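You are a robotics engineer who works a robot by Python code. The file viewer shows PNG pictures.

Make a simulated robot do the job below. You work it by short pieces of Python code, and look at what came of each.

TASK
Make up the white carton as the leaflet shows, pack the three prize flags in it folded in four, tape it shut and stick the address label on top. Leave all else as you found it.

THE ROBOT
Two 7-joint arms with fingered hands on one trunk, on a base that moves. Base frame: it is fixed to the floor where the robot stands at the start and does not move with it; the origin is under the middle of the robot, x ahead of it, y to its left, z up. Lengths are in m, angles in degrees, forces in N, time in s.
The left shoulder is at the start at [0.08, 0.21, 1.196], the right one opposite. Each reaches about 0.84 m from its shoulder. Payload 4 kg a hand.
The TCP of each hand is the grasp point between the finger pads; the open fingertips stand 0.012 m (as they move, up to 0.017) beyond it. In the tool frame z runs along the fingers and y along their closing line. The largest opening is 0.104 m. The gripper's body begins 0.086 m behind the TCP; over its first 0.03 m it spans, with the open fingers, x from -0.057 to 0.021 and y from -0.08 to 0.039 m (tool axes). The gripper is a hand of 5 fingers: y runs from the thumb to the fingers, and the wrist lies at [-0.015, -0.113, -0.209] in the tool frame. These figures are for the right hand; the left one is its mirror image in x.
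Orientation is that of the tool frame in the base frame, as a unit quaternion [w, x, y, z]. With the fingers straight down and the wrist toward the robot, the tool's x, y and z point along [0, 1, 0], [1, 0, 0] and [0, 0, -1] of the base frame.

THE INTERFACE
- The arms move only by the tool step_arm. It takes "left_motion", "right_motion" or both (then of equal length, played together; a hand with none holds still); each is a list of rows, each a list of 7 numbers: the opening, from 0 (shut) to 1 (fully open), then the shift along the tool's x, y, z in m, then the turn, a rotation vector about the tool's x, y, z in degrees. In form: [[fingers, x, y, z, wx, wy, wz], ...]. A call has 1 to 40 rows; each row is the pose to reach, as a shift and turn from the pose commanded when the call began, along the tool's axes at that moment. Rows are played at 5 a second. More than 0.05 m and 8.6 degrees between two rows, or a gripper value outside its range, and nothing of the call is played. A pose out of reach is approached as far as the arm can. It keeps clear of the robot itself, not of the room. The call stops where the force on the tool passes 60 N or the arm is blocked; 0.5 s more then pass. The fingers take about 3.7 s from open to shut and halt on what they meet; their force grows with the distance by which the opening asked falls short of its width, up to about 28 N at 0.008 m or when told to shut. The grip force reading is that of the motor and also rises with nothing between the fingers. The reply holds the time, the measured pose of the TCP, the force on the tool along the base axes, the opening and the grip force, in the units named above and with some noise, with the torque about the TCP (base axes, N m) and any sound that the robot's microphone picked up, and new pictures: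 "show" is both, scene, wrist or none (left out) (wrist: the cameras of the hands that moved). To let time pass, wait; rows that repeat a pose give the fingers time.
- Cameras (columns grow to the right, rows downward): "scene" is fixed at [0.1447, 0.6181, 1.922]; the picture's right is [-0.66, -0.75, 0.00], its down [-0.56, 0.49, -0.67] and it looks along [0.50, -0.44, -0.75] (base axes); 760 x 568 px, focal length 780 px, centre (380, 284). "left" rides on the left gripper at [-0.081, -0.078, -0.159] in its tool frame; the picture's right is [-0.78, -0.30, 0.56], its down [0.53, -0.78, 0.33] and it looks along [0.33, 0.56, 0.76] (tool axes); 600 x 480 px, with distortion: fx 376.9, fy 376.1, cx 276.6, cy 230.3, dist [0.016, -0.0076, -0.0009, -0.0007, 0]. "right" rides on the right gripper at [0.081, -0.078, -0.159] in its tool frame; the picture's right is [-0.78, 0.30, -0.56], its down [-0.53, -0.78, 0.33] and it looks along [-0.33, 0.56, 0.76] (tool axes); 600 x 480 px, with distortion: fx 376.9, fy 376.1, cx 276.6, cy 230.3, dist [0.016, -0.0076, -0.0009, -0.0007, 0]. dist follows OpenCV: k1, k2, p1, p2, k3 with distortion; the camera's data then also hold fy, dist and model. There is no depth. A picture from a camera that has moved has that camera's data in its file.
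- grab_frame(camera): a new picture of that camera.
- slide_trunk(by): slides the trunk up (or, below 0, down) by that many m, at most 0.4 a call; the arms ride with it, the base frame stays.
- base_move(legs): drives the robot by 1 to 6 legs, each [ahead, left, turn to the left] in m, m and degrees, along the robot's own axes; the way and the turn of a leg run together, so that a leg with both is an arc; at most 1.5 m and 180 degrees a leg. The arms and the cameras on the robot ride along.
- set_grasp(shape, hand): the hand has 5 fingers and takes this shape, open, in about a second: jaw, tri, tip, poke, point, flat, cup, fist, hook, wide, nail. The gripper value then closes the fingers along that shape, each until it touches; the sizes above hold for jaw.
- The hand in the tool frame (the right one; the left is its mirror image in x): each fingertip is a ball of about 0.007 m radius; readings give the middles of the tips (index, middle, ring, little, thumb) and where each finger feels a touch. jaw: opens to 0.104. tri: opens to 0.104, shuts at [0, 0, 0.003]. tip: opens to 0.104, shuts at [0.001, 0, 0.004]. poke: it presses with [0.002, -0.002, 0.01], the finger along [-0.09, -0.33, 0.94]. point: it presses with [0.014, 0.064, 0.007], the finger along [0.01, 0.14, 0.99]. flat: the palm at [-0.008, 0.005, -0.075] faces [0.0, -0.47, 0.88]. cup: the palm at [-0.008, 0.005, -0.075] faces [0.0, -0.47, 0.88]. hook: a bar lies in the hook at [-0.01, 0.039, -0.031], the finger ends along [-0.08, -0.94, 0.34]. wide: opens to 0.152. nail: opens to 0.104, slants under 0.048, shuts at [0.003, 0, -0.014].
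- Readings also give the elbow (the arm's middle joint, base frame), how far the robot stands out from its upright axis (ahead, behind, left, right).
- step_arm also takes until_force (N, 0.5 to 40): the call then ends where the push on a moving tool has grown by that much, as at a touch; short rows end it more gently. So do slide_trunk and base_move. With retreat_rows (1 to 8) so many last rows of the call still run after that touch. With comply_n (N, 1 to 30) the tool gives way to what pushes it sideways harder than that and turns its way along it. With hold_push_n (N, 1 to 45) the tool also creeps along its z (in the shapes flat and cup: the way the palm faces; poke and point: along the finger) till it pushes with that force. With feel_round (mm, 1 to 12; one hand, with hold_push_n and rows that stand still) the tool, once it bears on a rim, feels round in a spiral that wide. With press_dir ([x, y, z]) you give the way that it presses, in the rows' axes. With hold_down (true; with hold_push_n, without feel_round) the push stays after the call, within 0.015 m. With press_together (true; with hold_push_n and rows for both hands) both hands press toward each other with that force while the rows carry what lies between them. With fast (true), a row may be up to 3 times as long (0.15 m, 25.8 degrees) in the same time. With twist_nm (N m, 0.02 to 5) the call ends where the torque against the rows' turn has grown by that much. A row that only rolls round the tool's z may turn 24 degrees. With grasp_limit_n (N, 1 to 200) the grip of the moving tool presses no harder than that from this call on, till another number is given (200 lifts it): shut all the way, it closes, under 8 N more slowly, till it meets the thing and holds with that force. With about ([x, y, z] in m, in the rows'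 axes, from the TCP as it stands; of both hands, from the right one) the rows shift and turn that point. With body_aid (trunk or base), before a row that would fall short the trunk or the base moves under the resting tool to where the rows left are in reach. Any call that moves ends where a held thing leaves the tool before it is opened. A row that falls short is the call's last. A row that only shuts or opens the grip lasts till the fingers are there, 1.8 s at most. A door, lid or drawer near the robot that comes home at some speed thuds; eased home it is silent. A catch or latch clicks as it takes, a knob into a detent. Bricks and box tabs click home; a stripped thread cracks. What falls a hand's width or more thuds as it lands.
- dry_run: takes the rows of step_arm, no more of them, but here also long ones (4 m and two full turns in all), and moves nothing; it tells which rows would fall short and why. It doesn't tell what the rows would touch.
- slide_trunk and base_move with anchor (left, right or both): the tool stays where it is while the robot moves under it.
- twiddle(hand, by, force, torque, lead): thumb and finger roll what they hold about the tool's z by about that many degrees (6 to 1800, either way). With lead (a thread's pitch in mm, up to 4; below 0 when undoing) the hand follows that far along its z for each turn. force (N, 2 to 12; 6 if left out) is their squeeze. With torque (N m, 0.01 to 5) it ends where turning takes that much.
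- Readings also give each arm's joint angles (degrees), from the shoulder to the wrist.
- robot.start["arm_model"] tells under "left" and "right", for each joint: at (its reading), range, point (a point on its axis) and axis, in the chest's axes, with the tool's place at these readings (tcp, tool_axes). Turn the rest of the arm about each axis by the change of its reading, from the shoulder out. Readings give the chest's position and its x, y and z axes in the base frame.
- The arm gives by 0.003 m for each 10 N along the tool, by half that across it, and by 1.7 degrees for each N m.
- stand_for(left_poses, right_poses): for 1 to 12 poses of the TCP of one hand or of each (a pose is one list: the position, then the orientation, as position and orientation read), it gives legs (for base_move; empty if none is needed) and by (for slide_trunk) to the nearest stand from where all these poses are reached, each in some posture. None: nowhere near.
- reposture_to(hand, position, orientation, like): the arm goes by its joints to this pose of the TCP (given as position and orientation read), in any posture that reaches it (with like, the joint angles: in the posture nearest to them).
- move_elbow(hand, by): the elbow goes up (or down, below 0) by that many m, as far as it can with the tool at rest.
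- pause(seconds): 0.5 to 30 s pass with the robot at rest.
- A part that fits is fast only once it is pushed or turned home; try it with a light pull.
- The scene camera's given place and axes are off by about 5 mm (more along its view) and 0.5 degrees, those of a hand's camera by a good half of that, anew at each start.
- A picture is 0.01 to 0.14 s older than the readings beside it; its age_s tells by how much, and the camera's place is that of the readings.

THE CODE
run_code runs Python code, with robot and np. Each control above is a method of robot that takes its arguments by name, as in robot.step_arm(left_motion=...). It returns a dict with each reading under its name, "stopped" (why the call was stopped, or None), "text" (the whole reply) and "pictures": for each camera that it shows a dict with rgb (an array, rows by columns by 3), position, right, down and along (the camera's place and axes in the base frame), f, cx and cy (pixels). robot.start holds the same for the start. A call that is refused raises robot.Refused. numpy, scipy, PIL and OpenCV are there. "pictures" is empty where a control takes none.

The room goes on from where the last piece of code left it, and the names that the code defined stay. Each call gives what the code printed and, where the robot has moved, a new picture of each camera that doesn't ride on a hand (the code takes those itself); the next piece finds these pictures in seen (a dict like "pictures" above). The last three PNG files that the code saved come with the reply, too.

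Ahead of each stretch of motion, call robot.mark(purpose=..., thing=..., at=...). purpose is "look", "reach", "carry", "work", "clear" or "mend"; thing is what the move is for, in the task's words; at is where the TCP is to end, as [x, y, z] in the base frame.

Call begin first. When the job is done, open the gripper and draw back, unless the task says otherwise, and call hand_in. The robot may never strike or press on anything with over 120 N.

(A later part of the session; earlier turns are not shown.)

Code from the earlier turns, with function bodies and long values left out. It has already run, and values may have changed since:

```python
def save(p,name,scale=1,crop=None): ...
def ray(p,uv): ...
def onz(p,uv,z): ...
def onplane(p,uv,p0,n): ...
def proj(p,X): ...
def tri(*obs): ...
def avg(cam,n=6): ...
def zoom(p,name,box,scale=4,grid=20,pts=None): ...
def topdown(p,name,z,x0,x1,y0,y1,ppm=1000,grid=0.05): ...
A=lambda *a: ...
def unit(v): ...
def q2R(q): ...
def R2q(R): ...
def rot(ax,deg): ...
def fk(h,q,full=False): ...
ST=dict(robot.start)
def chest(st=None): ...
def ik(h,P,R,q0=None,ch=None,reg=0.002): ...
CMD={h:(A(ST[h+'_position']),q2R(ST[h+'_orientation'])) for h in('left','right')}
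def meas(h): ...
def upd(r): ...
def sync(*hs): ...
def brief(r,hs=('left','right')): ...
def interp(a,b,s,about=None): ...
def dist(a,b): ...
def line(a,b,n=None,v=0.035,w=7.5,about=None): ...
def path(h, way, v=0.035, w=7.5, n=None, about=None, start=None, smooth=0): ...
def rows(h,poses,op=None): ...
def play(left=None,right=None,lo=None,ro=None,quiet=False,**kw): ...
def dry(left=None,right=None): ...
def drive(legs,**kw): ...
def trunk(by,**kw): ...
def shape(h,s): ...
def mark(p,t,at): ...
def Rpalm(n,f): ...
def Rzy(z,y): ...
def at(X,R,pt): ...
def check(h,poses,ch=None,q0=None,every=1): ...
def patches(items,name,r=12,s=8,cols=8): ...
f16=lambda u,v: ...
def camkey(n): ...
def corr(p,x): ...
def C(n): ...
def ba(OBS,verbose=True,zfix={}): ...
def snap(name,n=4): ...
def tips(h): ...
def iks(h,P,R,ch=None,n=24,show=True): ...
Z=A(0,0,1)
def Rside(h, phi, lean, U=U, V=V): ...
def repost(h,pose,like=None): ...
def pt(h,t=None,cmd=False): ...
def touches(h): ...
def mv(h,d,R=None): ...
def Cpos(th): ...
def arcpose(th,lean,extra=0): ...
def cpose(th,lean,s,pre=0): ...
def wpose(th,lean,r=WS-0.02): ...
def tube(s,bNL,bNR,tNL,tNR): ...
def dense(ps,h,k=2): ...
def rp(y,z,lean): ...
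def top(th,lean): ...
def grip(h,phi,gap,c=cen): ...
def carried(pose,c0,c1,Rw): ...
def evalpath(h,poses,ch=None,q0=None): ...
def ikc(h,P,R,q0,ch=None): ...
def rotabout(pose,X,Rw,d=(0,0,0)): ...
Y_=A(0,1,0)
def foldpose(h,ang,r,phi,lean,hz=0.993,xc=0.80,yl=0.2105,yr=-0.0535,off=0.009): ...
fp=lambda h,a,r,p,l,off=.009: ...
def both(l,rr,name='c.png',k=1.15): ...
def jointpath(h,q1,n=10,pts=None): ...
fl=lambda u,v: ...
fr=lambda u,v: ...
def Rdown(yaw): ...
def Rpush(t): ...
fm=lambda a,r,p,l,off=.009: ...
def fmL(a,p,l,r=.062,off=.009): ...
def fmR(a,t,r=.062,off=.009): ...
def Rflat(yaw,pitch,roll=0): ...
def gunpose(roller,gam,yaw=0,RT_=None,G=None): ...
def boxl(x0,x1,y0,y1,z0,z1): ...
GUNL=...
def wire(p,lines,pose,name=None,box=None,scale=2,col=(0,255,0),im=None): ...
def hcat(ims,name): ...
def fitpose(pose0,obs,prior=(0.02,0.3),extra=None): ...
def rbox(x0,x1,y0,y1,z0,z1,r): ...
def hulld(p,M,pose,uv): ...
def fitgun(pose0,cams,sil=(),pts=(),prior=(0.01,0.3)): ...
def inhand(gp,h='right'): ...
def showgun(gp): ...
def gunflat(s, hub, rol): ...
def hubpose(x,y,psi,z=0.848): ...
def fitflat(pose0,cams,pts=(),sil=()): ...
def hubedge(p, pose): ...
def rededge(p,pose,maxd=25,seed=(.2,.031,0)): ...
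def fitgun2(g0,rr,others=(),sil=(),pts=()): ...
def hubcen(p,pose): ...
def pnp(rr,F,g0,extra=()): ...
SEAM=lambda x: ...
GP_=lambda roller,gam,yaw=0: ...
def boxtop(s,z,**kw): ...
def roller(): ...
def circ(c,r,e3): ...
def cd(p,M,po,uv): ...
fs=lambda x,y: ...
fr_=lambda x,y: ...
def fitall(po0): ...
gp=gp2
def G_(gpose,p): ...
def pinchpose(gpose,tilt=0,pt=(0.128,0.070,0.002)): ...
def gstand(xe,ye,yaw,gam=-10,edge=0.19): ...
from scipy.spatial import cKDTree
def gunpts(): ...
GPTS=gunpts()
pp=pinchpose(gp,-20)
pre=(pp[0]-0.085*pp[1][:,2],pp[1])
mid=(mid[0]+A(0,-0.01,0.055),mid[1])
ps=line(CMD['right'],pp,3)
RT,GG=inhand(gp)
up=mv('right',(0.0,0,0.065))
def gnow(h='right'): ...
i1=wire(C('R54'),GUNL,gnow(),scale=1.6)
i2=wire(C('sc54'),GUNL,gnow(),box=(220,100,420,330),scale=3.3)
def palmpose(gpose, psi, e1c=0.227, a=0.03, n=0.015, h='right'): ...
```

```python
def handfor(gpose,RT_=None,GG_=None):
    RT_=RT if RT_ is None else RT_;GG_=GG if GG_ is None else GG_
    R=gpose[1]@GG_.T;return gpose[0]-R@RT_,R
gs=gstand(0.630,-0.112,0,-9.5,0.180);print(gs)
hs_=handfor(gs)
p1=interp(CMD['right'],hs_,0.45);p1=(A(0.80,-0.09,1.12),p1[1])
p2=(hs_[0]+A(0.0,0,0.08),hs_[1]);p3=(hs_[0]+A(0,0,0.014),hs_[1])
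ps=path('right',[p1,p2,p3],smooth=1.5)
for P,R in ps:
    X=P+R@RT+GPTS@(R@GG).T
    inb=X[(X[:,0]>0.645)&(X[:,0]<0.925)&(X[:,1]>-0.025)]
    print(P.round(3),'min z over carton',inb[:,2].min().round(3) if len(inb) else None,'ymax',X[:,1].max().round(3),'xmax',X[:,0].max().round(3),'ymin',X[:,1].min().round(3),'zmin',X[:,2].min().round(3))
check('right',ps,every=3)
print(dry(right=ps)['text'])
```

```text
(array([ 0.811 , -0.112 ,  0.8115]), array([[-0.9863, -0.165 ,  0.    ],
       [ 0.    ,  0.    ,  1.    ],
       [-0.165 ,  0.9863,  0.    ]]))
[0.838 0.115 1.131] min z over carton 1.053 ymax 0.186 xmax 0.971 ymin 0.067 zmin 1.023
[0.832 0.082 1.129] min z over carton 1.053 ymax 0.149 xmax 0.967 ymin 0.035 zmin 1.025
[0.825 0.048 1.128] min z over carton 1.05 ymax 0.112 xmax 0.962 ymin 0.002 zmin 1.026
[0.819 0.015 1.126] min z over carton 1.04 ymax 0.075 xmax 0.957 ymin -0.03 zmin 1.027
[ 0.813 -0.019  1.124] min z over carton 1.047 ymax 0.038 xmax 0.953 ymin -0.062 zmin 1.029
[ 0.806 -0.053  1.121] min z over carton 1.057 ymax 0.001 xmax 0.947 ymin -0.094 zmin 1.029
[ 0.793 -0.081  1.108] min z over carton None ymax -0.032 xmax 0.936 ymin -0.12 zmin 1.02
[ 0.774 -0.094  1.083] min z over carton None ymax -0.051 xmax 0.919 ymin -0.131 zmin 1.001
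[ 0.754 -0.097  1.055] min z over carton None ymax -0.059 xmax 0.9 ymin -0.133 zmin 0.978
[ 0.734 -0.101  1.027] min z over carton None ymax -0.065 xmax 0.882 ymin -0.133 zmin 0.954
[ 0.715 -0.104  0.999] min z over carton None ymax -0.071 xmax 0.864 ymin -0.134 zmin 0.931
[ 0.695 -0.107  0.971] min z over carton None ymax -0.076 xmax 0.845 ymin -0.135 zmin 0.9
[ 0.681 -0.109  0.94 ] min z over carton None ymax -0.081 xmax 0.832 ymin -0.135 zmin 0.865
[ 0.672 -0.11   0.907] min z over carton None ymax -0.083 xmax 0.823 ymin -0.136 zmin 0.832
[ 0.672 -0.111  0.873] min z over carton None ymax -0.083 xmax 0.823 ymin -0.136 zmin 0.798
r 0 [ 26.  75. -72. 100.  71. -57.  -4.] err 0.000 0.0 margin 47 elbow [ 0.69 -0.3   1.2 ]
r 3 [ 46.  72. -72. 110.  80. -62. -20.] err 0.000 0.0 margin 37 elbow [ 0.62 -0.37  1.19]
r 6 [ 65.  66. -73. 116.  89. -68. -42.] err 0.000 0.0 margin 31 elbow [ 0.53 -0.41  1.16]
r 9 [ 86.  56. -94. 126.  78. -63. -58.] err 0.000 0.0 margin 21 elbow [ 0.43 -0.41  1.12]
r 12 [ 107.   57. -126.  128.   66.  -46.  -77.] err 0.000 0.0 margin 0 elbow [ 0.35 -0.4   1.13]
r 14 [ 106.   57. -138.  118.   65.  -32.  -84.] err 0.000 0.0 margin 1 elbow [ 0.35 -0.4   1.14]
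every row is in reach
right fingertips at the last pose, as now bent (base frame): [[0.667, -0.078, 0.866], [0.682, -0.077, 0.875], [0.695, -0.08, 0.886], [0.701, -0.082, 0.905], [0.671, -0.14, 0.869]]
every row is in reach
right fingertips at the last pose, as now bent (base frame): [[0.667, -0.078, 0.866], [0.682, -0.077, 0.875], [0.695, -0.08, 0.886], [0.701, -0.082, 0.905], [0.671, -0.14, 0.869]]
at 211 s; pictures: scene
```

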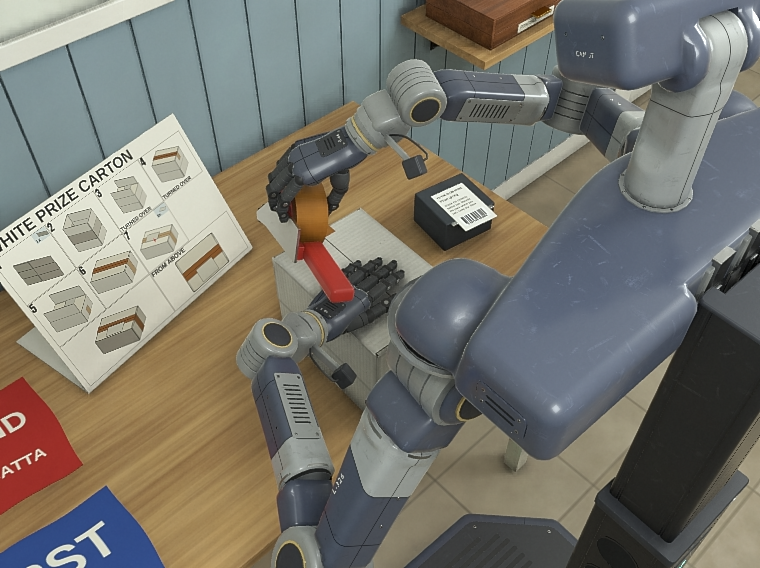

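```python
def chs(x,y=0.05,z=1.285): return A(x,y,z),np.eye(3)
def gpose_(roller,gam,yaw=0):
    g=np.radians(gam);Rz=rot(Z,yaw);e1=Rz@A(-np.cos(g),0,np.sin(g));zz=Rz@Y_
    return A(roller),np.stack([e1,np.cross(zz,e1),zz],1)
q0=A(ST['right_joint angles'])
for bx in(0.20,0.14):
  for cz in(1.285,1.20):
    ch=chs(bx,z=cz)
    a0=(A(0.64+0.2-0.14+bx-0.2+0.04,-0.11,1.1),p1[1])
    seq=path('right',[p2,hs_],start=a0)
    mm,ee,els,qs=evalpath('right',seq,ch,q0);print(bx,cz,'place: margin %.0f err %.3f'%(mm,ee),qs[-1].round(0),els[-1].round(2))
    for psi in(0,20):
        hp=palmpose(gs,psi,0.235)
        seq=path('right',[(hp[0]+A(0,-0.05,0.08),hp[1]),hp],start=hs_)
        mm,ee,els,q2=evalpath('right',seq,ch,qs[-1]);print('    psi',psi,'hook: margin %.0f err %.3f'%(mm,ee),q2[-1].round(0),els[-1].round(2))
    mm,ee,els,q3=evalpath('left',[CMD['left']]*3,ch);print('    left margin %.0f err %.3f'%(mm,ee),q3[-1].round(0),els[-1].round(2))
```

```text
0.2 1.285 place: margin 32 err 0.000 [ 75.  38. -98.  91.  70. -51. -91.] [ 0.31 -0.35  1.05]
    psi 0 hook: margin 21 err 0.000 [  75.   30.  -93.   54.  106.  -76. -130.] [ 0.3  -0.31  1.03]
    psi 20 hook: margin 17 err 0.000 [  46.   33.  -81.   19.  132.  -95. -151.] [ 0.37 -0.29  1.03]
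    left margin 52 err 0.000 [ 40.  51. -77.  61. 112. -58. -82.] [0.44 0.43 1.09]
0.2 1.2 place: margin 35 err 0.000 [ 72.  42. -87. 102.  69. -62. -80.] [ 0.32 -0.36  0.98]
    psi 0 hook: margin 18 err 0.000 [  87.   29.  -92.   74.   96.  -83. -113.] [ 0.27 -0.31  0.94]
    psi 20 hook: margin 18 err 0.000 [  73.   31.  -89.   54.  121.  -91. -130.] [ 0.3  -0.31  0.94]
    left margin 53 err 0.000 [ 43.  59. -75.  71. 111. -60. -69.] [0.45 0.45 1.04]
0.14 1.285 place: margin 47 err 0.000 [ 59.  42. -85.  78.  76. -51. -94.] [ 0.3  -0.34  1.06]
    psi 0 hook: margin 31 err 0.000 [  52.   34.  -75.   39.  109.  -77. -132.] [ 0.3  -0.3   1.03]
    psi 20 hook: margin 0 err 0.012 [  27.   39.  -65.    2.  132.  -98. -153.] [ 0.37 -0.26  1.05]
    left margin 38 err 0.000 [ 27.  58. -71.  40. 120. -62. -91.] [0.43 0.39 1.12]
0.14 1.2 place: margin 38 err 0.000 [ 58.  47. -79.  89.  74. -60. -83.] [ 0.32 -0.35  0.99]
    psi 0 hook: margin 27 err 0.000 [  65.   33.  -77.   62.  101.  -81. -114.] [ 0.27 -0.31  0.95]
    psi 20 hook: margin 18 err 0.000 [  51.   36.  -74.   38.  125.  -93. -132.] [ 0.31 -0.31  0.96]
    left margin 45 err 0.000 [ 32.  65. -72.  52. 119. -63. -78.] [0.44 0.42 1.07]
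at 211 s; pictures: none, as the robot has not moved
```

```python
mark('mend','tape gun',hs_[0])
pa=(A(0.862,-0.111,1.10),hs_[1])
pm=interp(CMD['right'],pa,0.6);pm=(A(pm[0][0],-0.04,1.135),pm[1])
r=play(right=path('right',[pm,pa],smooth=1),ro=0,quiet=True);print(r['stopped'])
r=drive([[-0.19,0,0]],anchor='left')
sync('right');brief(ST)
print(chest())
snap('R55');snap('sc55')
i1=wire(C('R55'),GUNL,gnow(),scale=1.6);i2=wire(C('sc55'),GUNL,gnow(),box=(300,100,600,400),scale=2.5)
hcat([i1,i2],'a.png')
```

```text
None
t 217.6 stopped: None
  l P [0.7455 0.1198 0.9341] err [0. 0. 0.] 0.0deg F [0.0, -2.3, 4.4] T [0.22, -0.06, -0.14] open 0.096 gf 0.0 q [34, 51, -67, 53, 112, -63, -85]
  r P [ 0.6717 -0.1111  1.0999] err [0. 0. 0.] 0.0deg F [-0.1, -0.7, -4.1] T [-0.1, 0.16, 0.07] open 0.0429 gf 28.1 q [60, 69, -72, 104, 87, -67, -61]
  | left_touch: [[-0.0122, 0.0941, -0.0193], -, [0.0329, 0.0944, -0.0194], -, [-0.0249, 0.0039, -0.0661]]
  | right_touch: [[0.0056, 0.0277, 0.0045], [-0.0108, 0.0287, 0.0034], [-0.0275, 0.0247, 0.0], [-0.0429, 0.0237, -0.0114], [0.0003, -0.0254, 0.0028]]
  | stops so far: 1, the hardest at 62 N
[0.1697, 0.0499, -0.3] [0.1735, 0.0503, 1.2849]
t 217.6 stopped: None
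  l P [0.7455 0.1198 0.9341] err [0. 0. 0.] 0.0deg F [0.0, -2.3, 4.4] T [0.22, -0.06, -0.14] open 0.096 gf 0.0 q [34, 51, -67, 53, 112, -63, -85]
  r P [ 0.6717 -0.1111  1.0999] err [0. 0. 0.] 0.0deg F [-0.1, -0.7, -4.1] T [-0.1, 0.16, 0.07] open 0.0429 gf 28.1 q [60, 69, -72, 104, 87, -67, -61]
  | left_touch: [[-0.0122, 0.0941, -0.0193], -, [0.0329, 0.0944, -0.0194], -, [-0.0249, 0.0039, -0.0661]]
  | right_touch: [[0.0056, 0.0277, 0.0045], [-0.0108, 0.0287, 0.0034], [-0.0275, 0.0247, 0.0], [-0.0429, 0.0237, -0.0114], [0.0003, -0.0254, 0.0028]]
  | stops so far: 1, the hardest at 62 N
(array([0.1735, 0.0503, 1.2849]), array([[ 1.    ,  0.0023,  0.0027],
       [-0.0023,  1.    , -0.0004],
       [-0.0027,  0.0004,  1.    ]]))
at 218 s; pictures: scene, a.png
```

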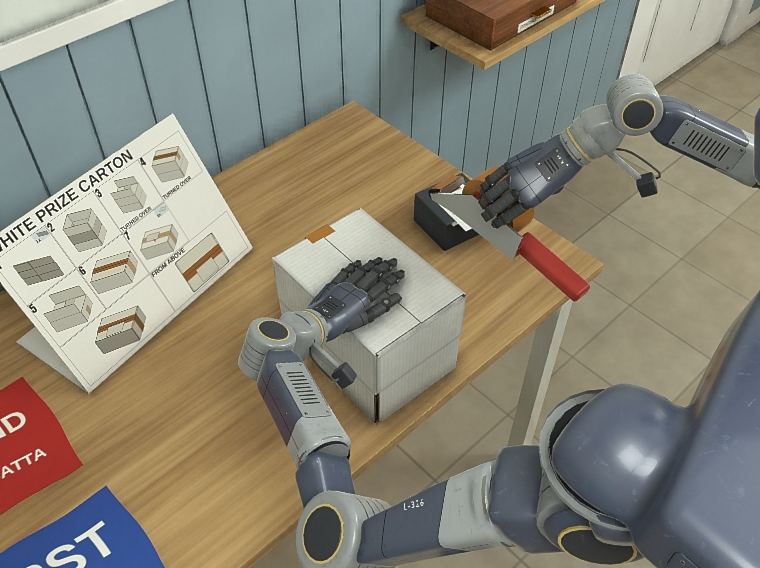

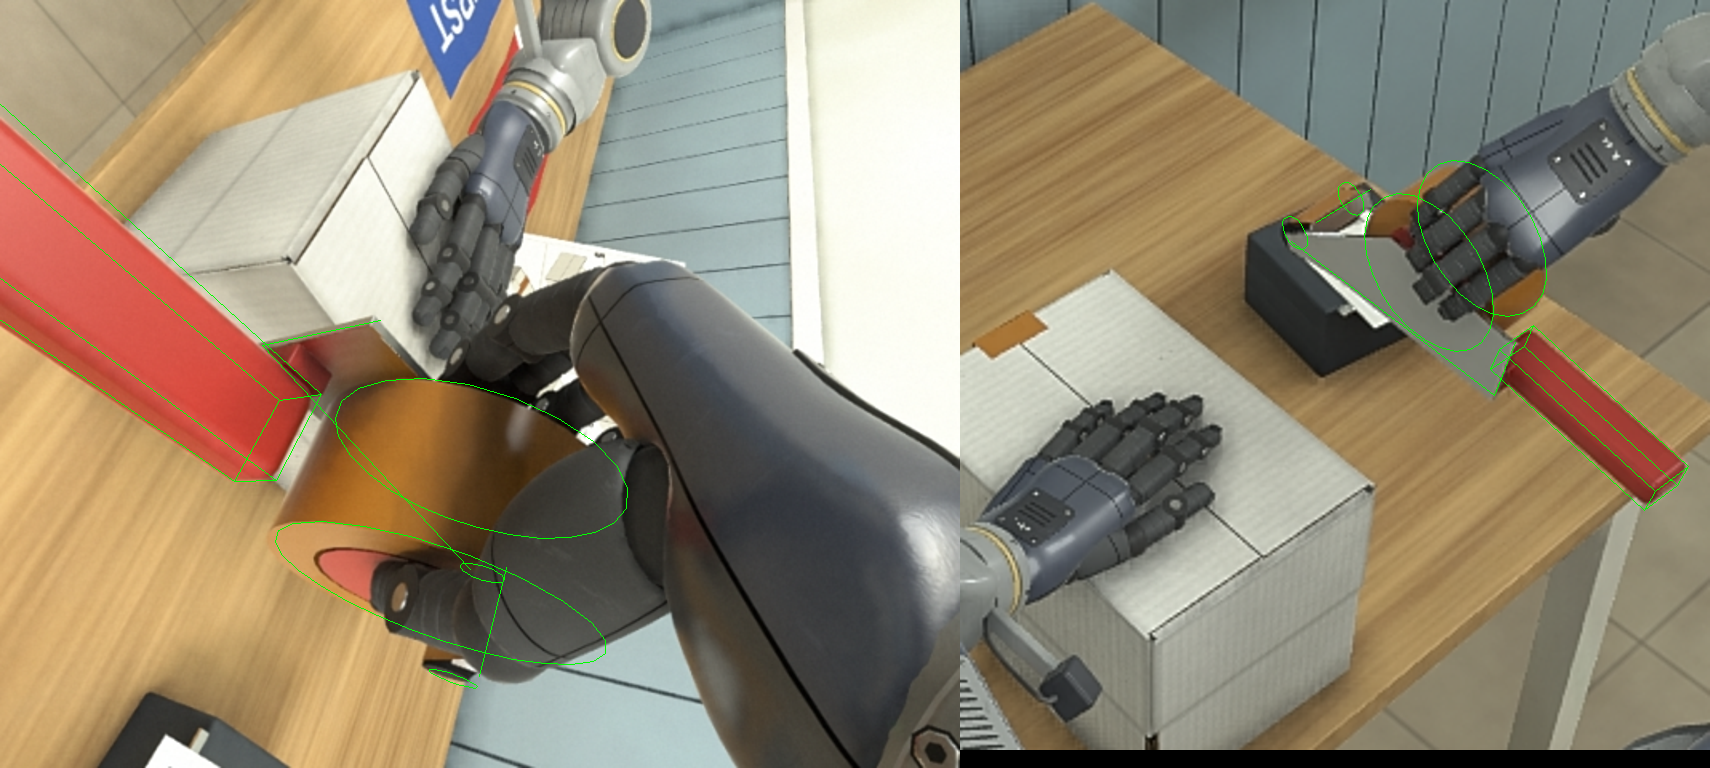

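```python
topdown(C('sc55'),'a.png',0.7995,0.55,0.85,-0.42,0.2,ppm=1800,grid=0.02)
topdown(C('sc55'),'b.png',0.995,0.62,0.96,-0.05,0.21,ppm=3000,grid=0.02)
```

```text
at 218 s; pictures: a.png, b.png
```

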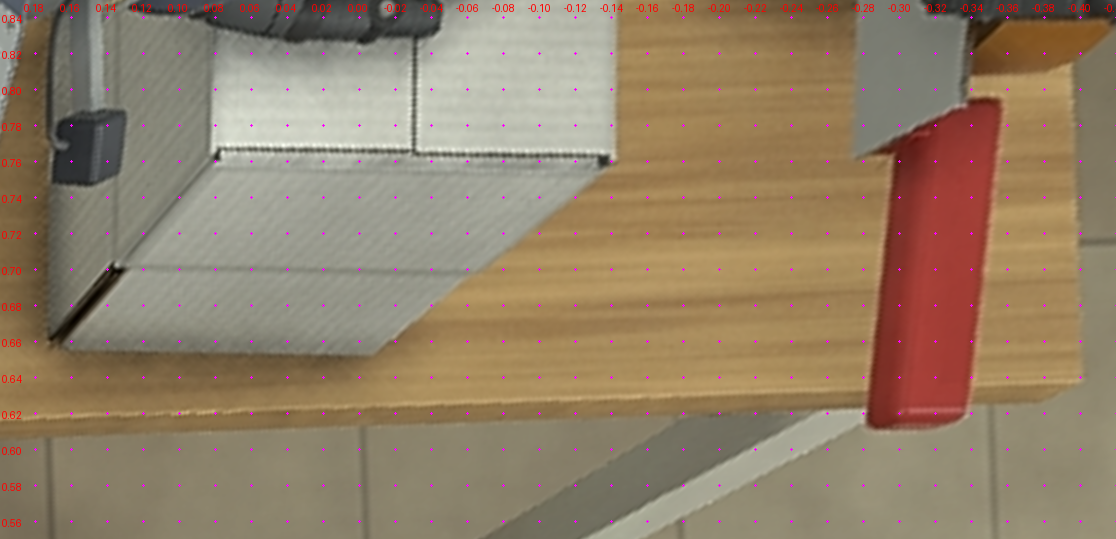

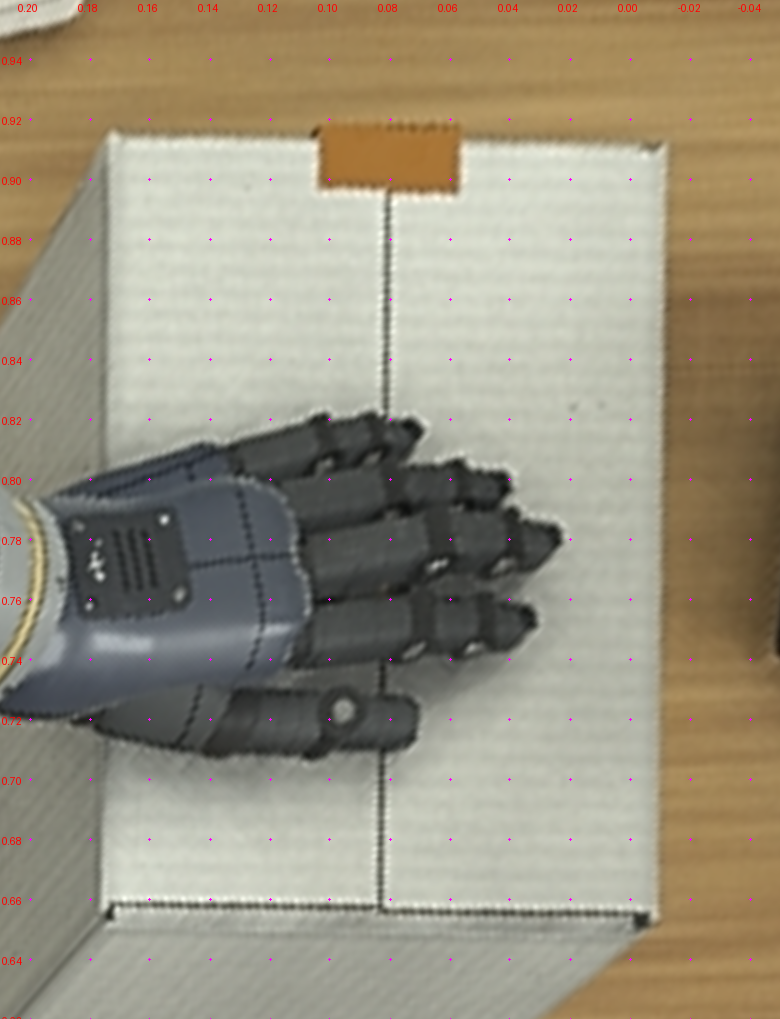

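```python
gs=gstand(0.628,-0.112,1.0,-9.5,0.181);hs_=handfor(gs)
mark('mend','tape gun',hs_[0])
ps=path('right',[(hs_[0]+A(0,0,0.02),hs_[1])],v=0.04)+[(hs_[0]+A(0,0,d),hs_[1]) for d in(0.009,0.003,0.0)]
r=play(right=ps+[ps[-1]]*1,ro=0)
snap('R56');snap('sc56')
i1=wire(C('R56'),GUNL,gnow(),scale=1.6);i2=wire(C('sc56'),GUNL,gnow(),box=(400,180,620,400),scale=3.4)
hcat([i1,i2],'a.png')
```

```text
t 219.9 stopped: None
  r P [ 0.6708 -0.1103  0.8618] err [-0.1 -0.5  2.7] 0.5deg F [-1.4, -2.5, 3.2] T [-0.05, -0.08, 0.03] open 0.0429 gf 27.9 q [67, 42, -94, 86, 75, -48, -91]
  | left_touch: [[-0.0121, 0.0928, -0.0183], -, -, -, [-0.0249, 0.0042, -0.0645]]
  | right_touch: [[0.006, 0.0282, 0.0038], [-0.0109, 0.0288, 0.0045], [-0.0278, 0.0255, 0.0], -, [-0.0008, -0.027, 0.0025]]
  | right joints allow a turn about the tool's z of: [50.0, -210.0]
  | stops so far: 1, the hardest at 62 N
at 220 s; pictures: scene, a.png
```

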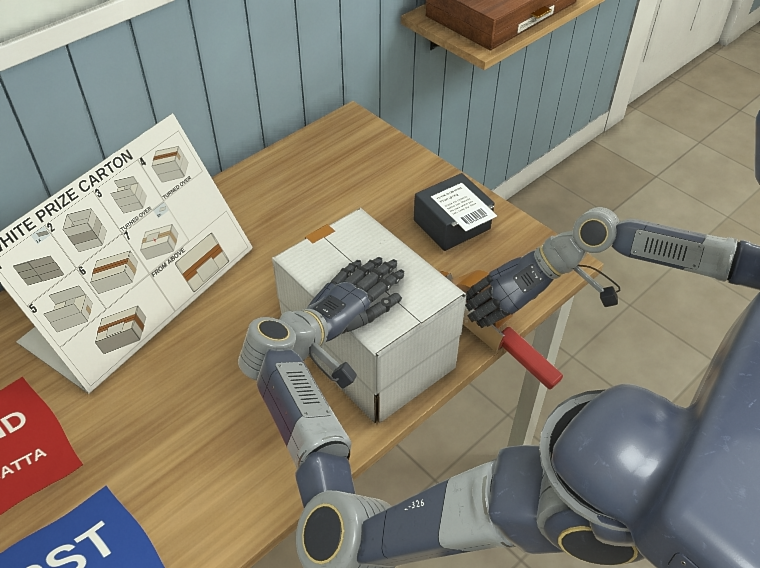

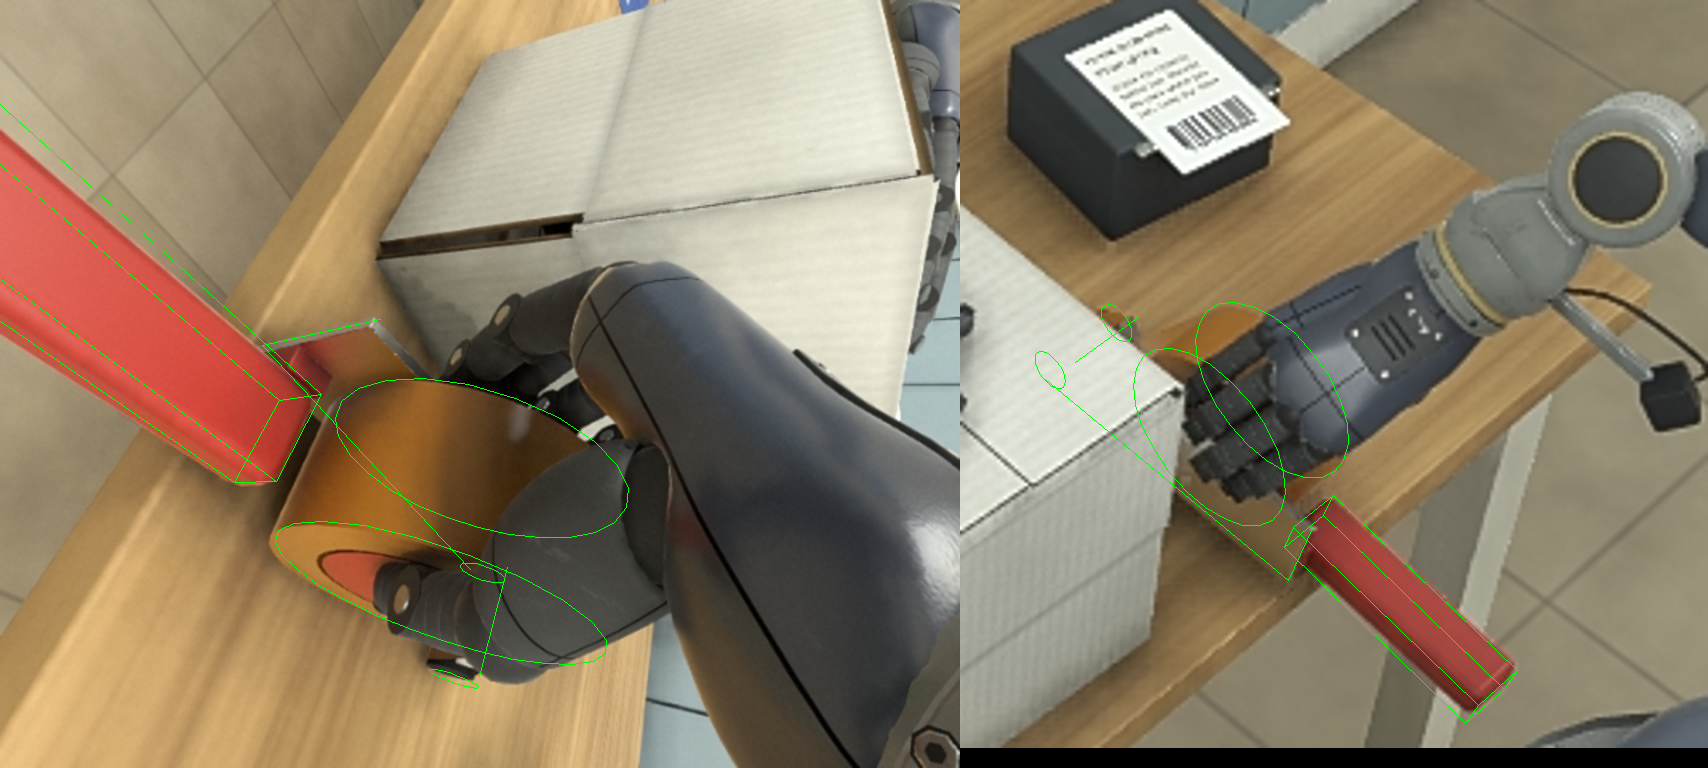

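```python
gS=gnow()
mark('clear','tape gun',CMD['right'][0]+A(-0.03,0,0.07))
r=play(right=[mv('right',(0,0,0.001))]*2,ro=[0.52,0.74],quiet=True)
print(ST['right_touch'],ST['right_opening'],r['stopped'],r.get('heard'))
snap('R57');snap('sc57')
i1=wire(C('R57'),GUNL,gS,scale=1.6);i2=wire(C('sc57'),GUNL,gS,box=(400,180,620,400),scale=3.4)
hcat([i1,i2],'a.png')
```

```text
[[0.006, 0.0282, 0.0038], [-0.0109, 0.0288, 0.0045], [-0.0278, 0.0255, 0.0], None, [-0.0008, -0.027, 0.0025]] 0.0766 None None
at 222 s; pictures: scene, a.png
```

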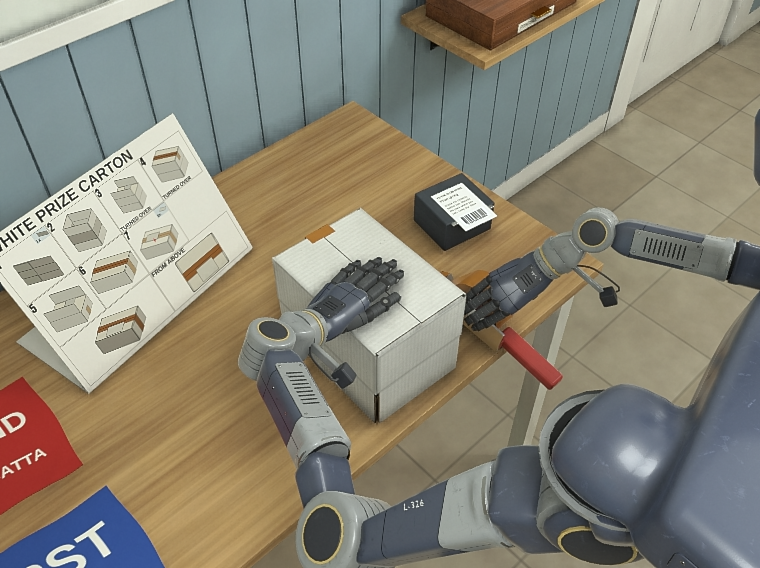

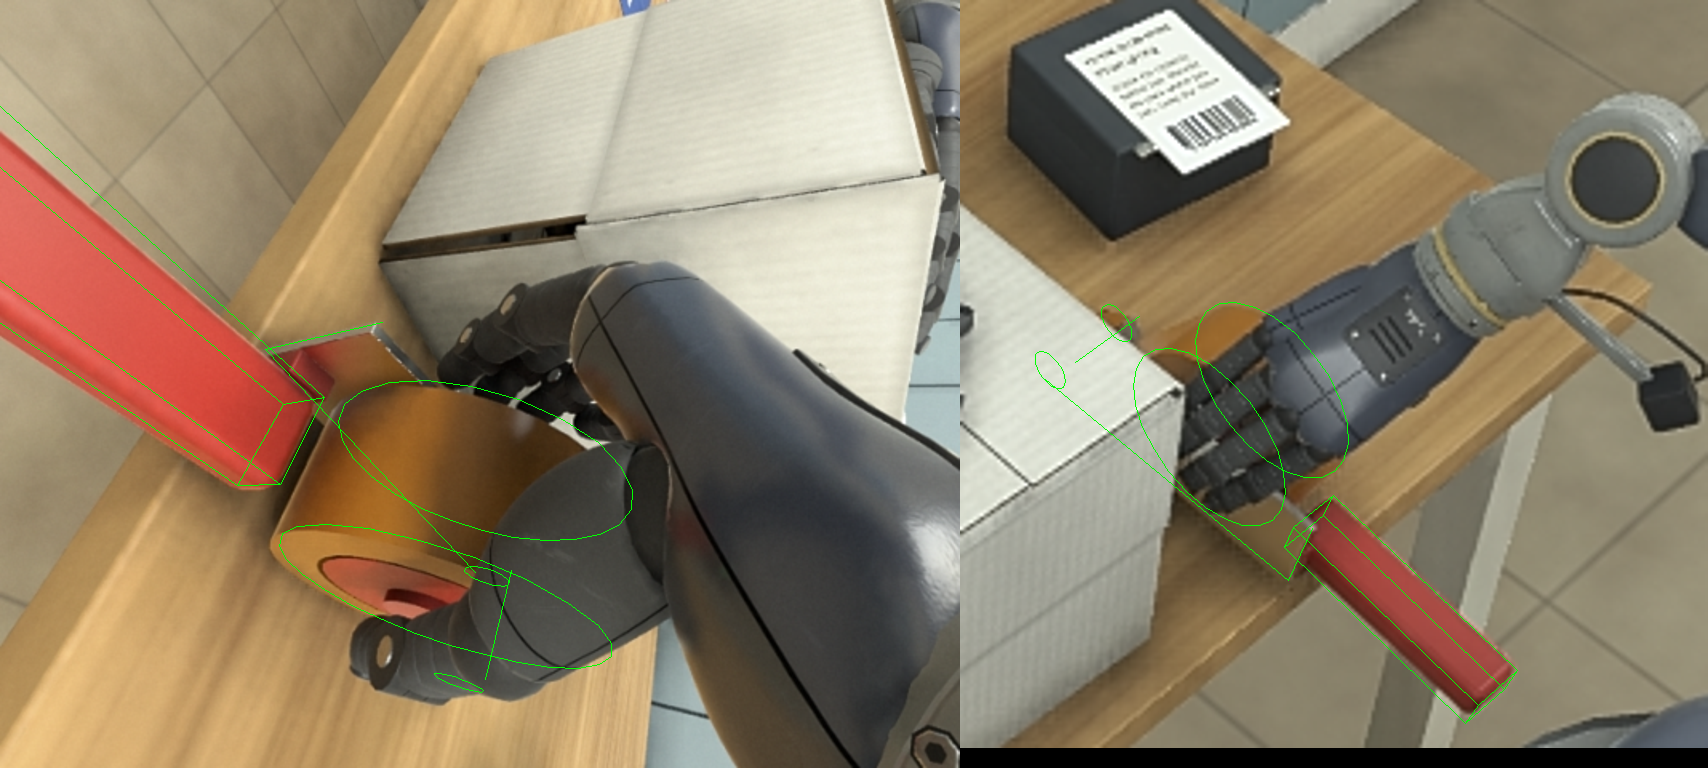

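```python
hp=palmpose(gS,0,0.238,a=0.026,n=0.013)
a1=(CMD['right'][0]+A(-0.045,0,0.04),CMD['right'][1])
a2=(hp[0]+A(-0.01,0,0.10),hp[1])
mark('reach','tape gun',hp[0])
ps=path('right',[a1,a2],smooth=1)
T_=cKDTree(gS[0]+GPTS@gS[1].T)
JT2=A([[0.006,0.045,0.003],[-0.011,0.045,0.004],[-0.028,0.045,0],[-0.043,0.045,-0.019],[0,-0.046,0.002],[0,-0.045,-0.04],[-0.05,0.05,-0.05],[-0.05,0,-0.075]])
print([round(T_.query(P+JT2@R.T)[0].min(),3) for P,R in ps])
r=play(right=ps,ro=0.8)
shape('right','hook')
def palmc(X): 
    d=np.atleast_2d(X)-A(0,0.005,-0.075);return np.stack([d[:,0],d@A(0,.88,.47),d@A(0,-.47,.88)],1).round(4)
print(palmc(A(ST['right_fingertips'])))
snap('R58');snap('sc58')
i1=wire(C('R58'),GUNL,gS,scale=1.6);i2=wire(C('sc58'),GUNL,gS,box=(430,210,650,430),scale=3.4)
hcat([i1,i2],'a.png')
```

```text
[np.float64(0.02), np.float64(0.03), np.float64(0.035), np.float64(0.04), np.float64(0.04), np.float64(0.031), np.float64(0.022)]
t 223.6 stopped: None
  r P [ 0.5547 -0.1085  0.8474] err [-0.4  0.1 -0.4] 0.1deg F [0.7, -2.5, 0.8] T [0.06, 0.11, 0.34] open 0.0838 gf 0.0 q [81, 38, -98, 75, 108, -74, -112]
  | left_touch: [-, -, -, -, [-0.0263, 0.0032, -0.0643]]
  | right joints allow a turn about the tool's z of: [70.0, -110.0]
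  | stops so far: 1, the hardest at 62 N
right hook [[0.0077, 0.0347, -0.0156], [-0.0095, 0.0396, -0.0071], [-0.0288, 0.0338, -0.0152], [-0.0476, 0.0234, -0.0285], [0.0484, 0.0487, -0.0417]] None
[[ 0.0077  0.0541  0.0383]
 [-0.0095  0.0624  0.0435]
 [-0.0288  0.0534  0.0391]
 [-0.0476  0.038   0.0323]
 [ 0.0484  0.0541  0.0088]]
at 225 s; pictures: scene, a.png
```

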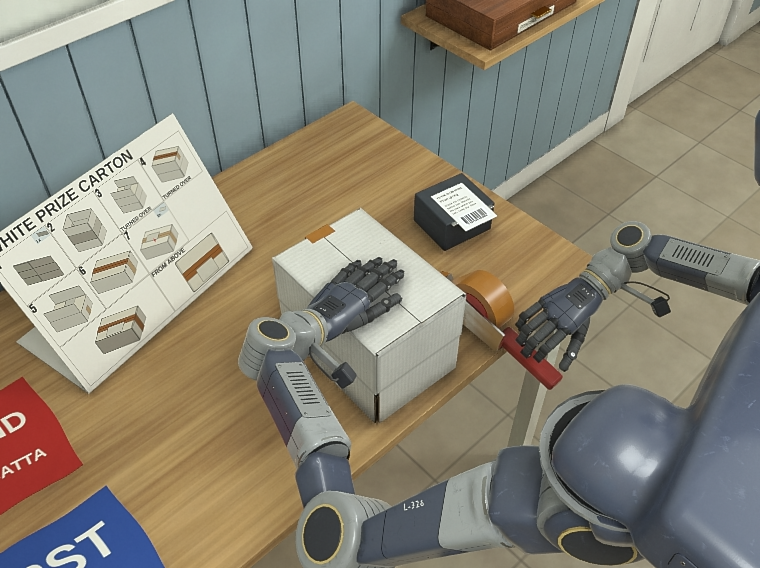

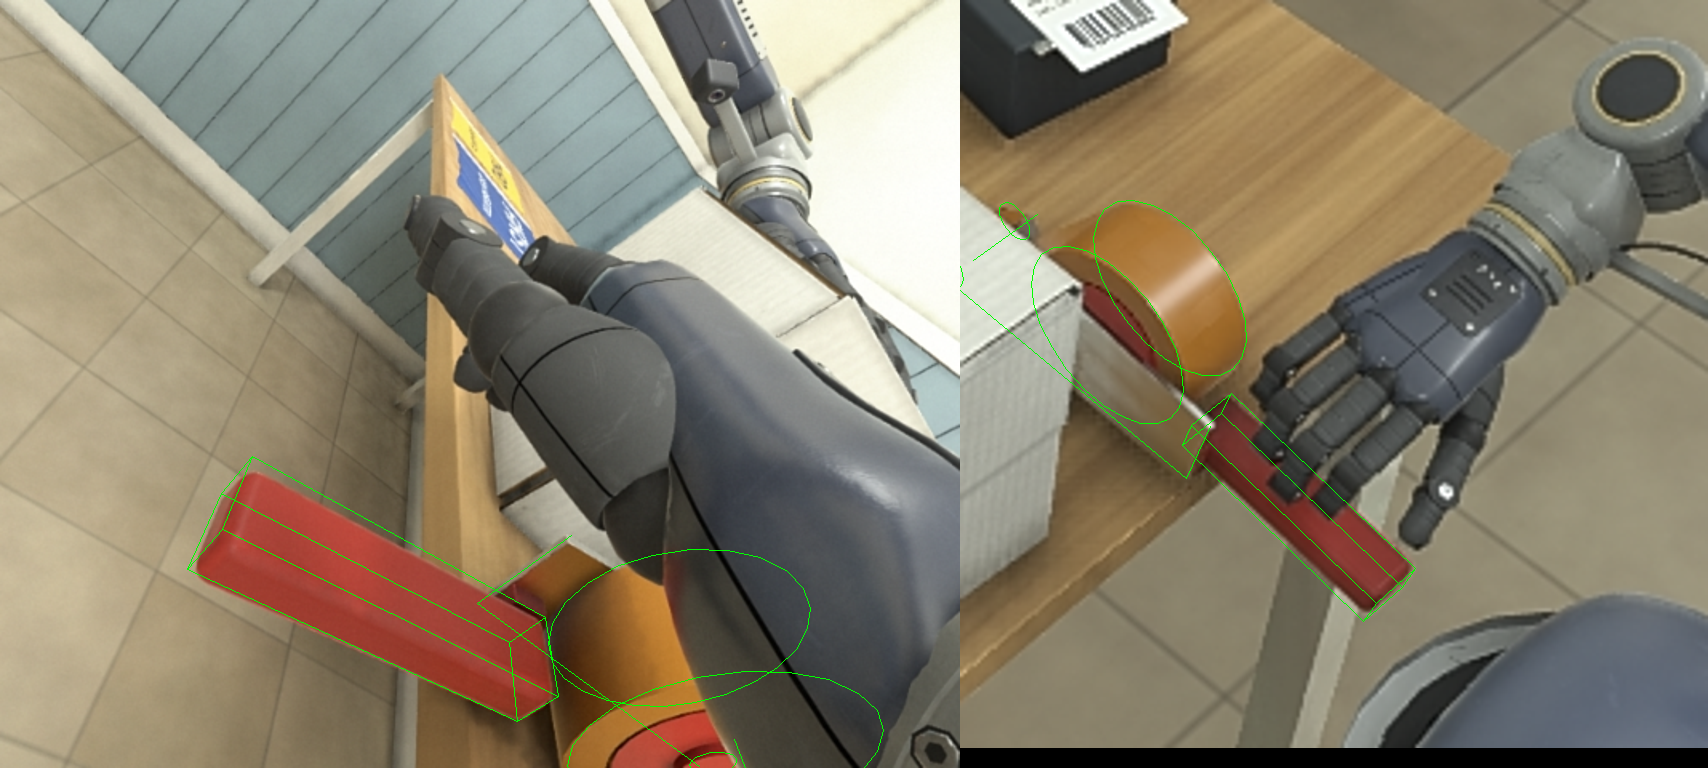

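```python
gS2=fitgun(gS,[C('R58')],prior=(0.003,0.03));print(gS2[0]-gS[0],(G_(gS2,(0.25,0.0315,0))-G_(gS,(0.25,0.0315,0))))
def hookpose(gpose,psi=0,obl=10,e1c=0.254,a=0.018,n=0.0145):
    e1,e2,e3=gpose[1].T
    f=np.cos(np.radians(psi))*e3+np.sin(np.radians(psi))*e2
    nn=np.sin(np.radians(psi))*e3-np.cos(np.radians(psi))*e2
    f=np.cos(np.radians(obl))*f+np.sin(np.radians(obl))*e1
    R=Rpalm(nn,f)
    pt_=A(-0.015,0.005,-0.075)+a*A(0,.88,.47)+n*A(0,-.47,.88)
    return at(G_(gpose,(e1c,0.0315,0)),R,pt_)
hp=hookpose(gS2,psi=5)
for e1 in(0.19,0.22,0.254,0.277,0.293):
    X=G_(gS2,(e1,0.0315,0));print(e1,palmc(hp[1].T@(X-hp[0])))
print('tips in gun',((hp[0]+A(ST['right_fingertips'])@hp[1].T-gS2[0])@gS2[1]).round(4))
b1=(hp[0]+A(0,0.005,0.04),hp[1]);b2=(hp[0]+A(0,0.004,0.008),hp[1])
ps=path('right',[b1],v=0.025)+line(b1,b2,3)+[hp]
check('right',ps,every=3)
```

```text
n [441] rms 0.27
[ 0.0026  0.0036 -0.0017] [ 0.0027 -0.0007 -0.0015]
0.19 [[-0.078   0.0068  0.0144]]
0.22 [[-0.0485  0.012   0.0144]]
0.254 [[-0.015   0.0179  0.0144]]
0.277 [[0.0077 0.0219 0.0144]]
0.293 [[0.0234 0.0247 0.0144]]
tips in gun [[0.2826 0.0104 0.0337]
 [0.2671 0.0062 0.0453]
 [0.2466 0.0101 0.0395]
 [0.2254 0.0159 0.027 ]
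 [0.3227 0.0393 0.0241]]
r 0 [  75.   38.  -96.   67.  110.  -78. -119.] err 0.000 0.0 margin 32 elbow [ 0.28 -0.34  1.05]
r 3 [  59.   37.  -90.   47.  116.  -84. -135.] err 0.000 0.0 margin 31 elbow [ 0.33 -0.32  1.04]
r 6 [  52.   36.  -87.   36.  118.  -85. -141.] err 0.000 0.0 margin 30 elbow [ 0.34 -0.31  1.04]
at 225 s; pictures: none, as the robot has not moved
```

```python
def touch(h): return r.get(h+'_touch')
r=play(right=ps,ro=1.0)
snap('R59');snap('sc59')
i1=wire(C('R59'),GUNL,gS2,scale=1.6);i2=wire(C('sc59'),GUNL,gS2,box=(430,230,650,450),scale=3.4)
hcat([i1,i2],'a.png')
```

```text
t 227.0 stopped: None
  r P [ 0.5489 -0.0988  0.7474] err [-0.2 -0.1  1.3] 0.2deg F [-0.2, -0.6, 4.6] T [-0.43, -0.1, 0.08] open 0.04 gf 0.2 q [52, 36, -87, 37, 116, -84, -140]
  | left_touch: [-, -, -, -, [-0.0251, 0.0035, -0.065]]
  | right_touch: [-, -, -, -, [0.0283, 0.0038, -0.0614]]
  | right joints allow a turn about the tool's z of: [110.0, -50.0]
  | stops so far: 1, the hardest at 62 N
at 227 s; pictures: scene, a.png
```

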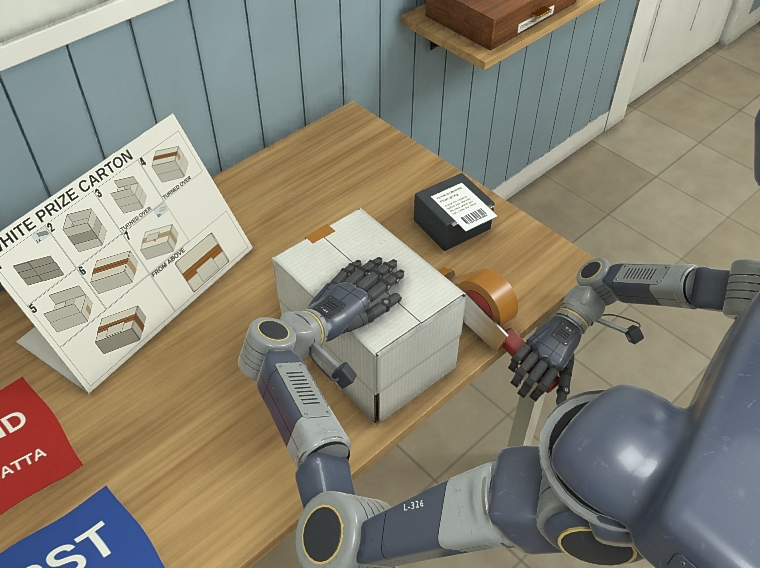

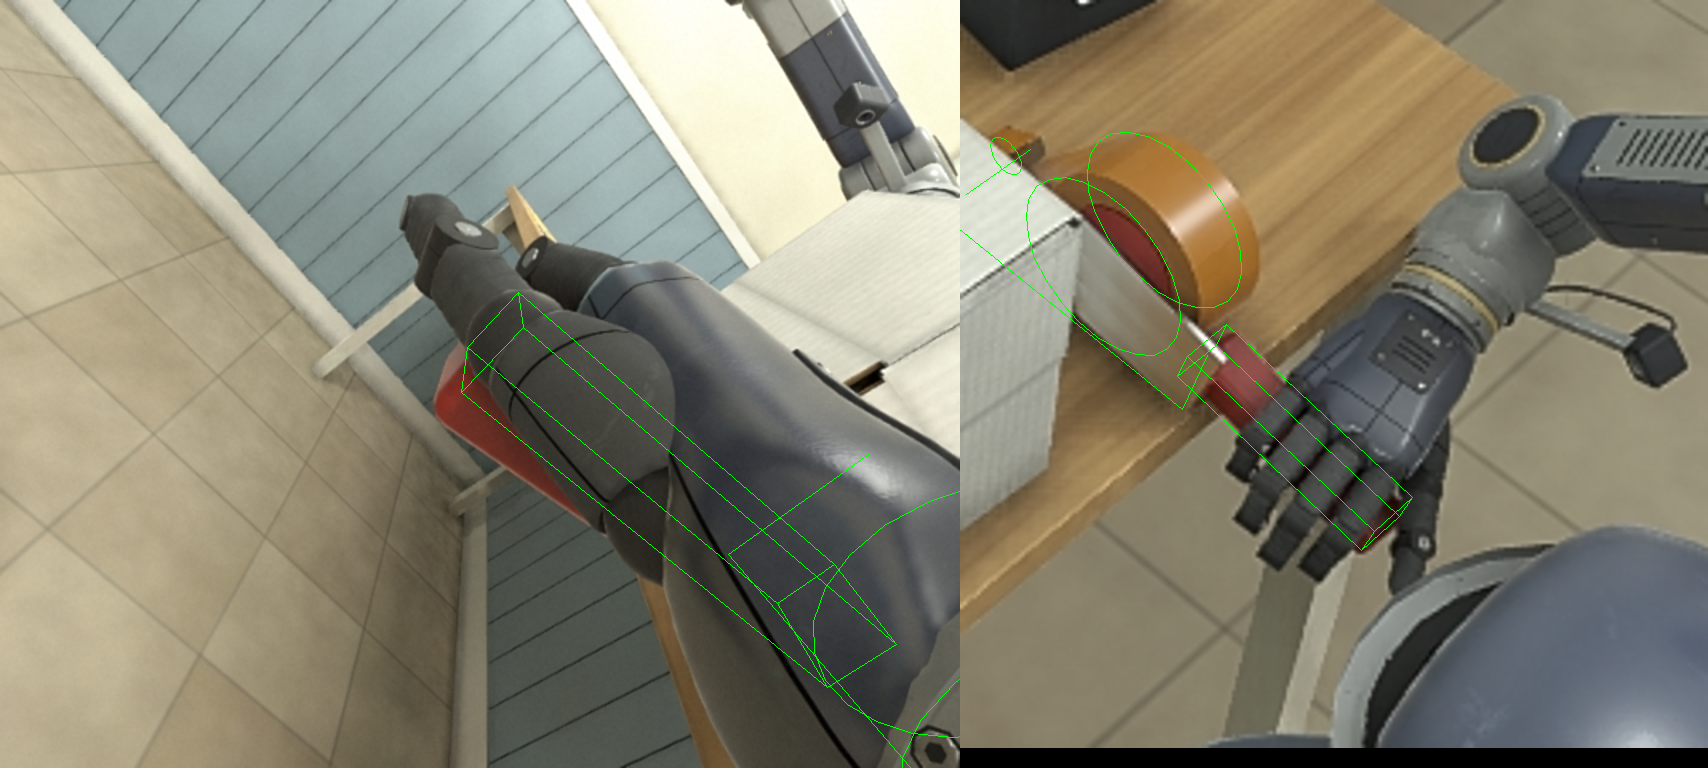

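```python
r=play(right=[CMD['right']]*4,ro=[0.6,0.0,0.0,0.0])
print(palmc(A(ST['right_fingertips'])))
print([None if t is None else palmc(A(t))[0].tolist() for t in (r.get('right_touch') or [])])
snap('R60');snap('sc60')
i1=wire(C('R60'),GUNL,gS2,scale=1.6);i2=wire(C('sc60'),GUNL,gS2,box=(430,230,650,450),scale=3.4)
hcat([i1,i2],'a.png')
```

```text
t 228.9 stopped: None
  r P [ 0.5489 -0.0988  0.7462] err [-0.2 -0.1  0.1] 0.2deg F [-2.5, -2.4, 3.6] T [-0.21, -0.16, -0.15] open 0.0197 gf 28.1 q [52, 36, -87, 37, 116, -84, -140]
  | left_mean force: [0.57, -3.5, 2.29]
  | left_touch: [-, -, -, -, [-0.025, 0.0041, -0.0644]]
  | right_mean force: [-1.81, -1.28, 3.8]
  | right_touch: [[0.0078, 0.0142, -0.0336], [-0.0089, 0.0111, -0.0373], [-0.0258, 0.0065, -0.0434], [-0.043, 0.0029, -0.0468], [0.0283, 0.0008, -0.0632]]
  | right joints allow a turn about the tool's z of: [110.0, -50.0]
  | stops so far: 1, the hardest at 62 N
[[ 0.0067  0.0266  0.0375]
 [-0.0099  0.0233  0.0345]
 [-0.0271  0.0184  0.0332]
 [-0.0458  0.0152  0.028 ]
 [ 0.049   0.0538  0.0085]]
[[0.0078, 0.0276, 0.0321], [-0.0089, 0.0231, 0.0303], [-0.0258, 0.0162, 0.0271], [-0.043, 0.0114, 0.0258], [0.0283, 0.0018, 0.0124]]
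at 229 s; pictures: scene, a.png
```

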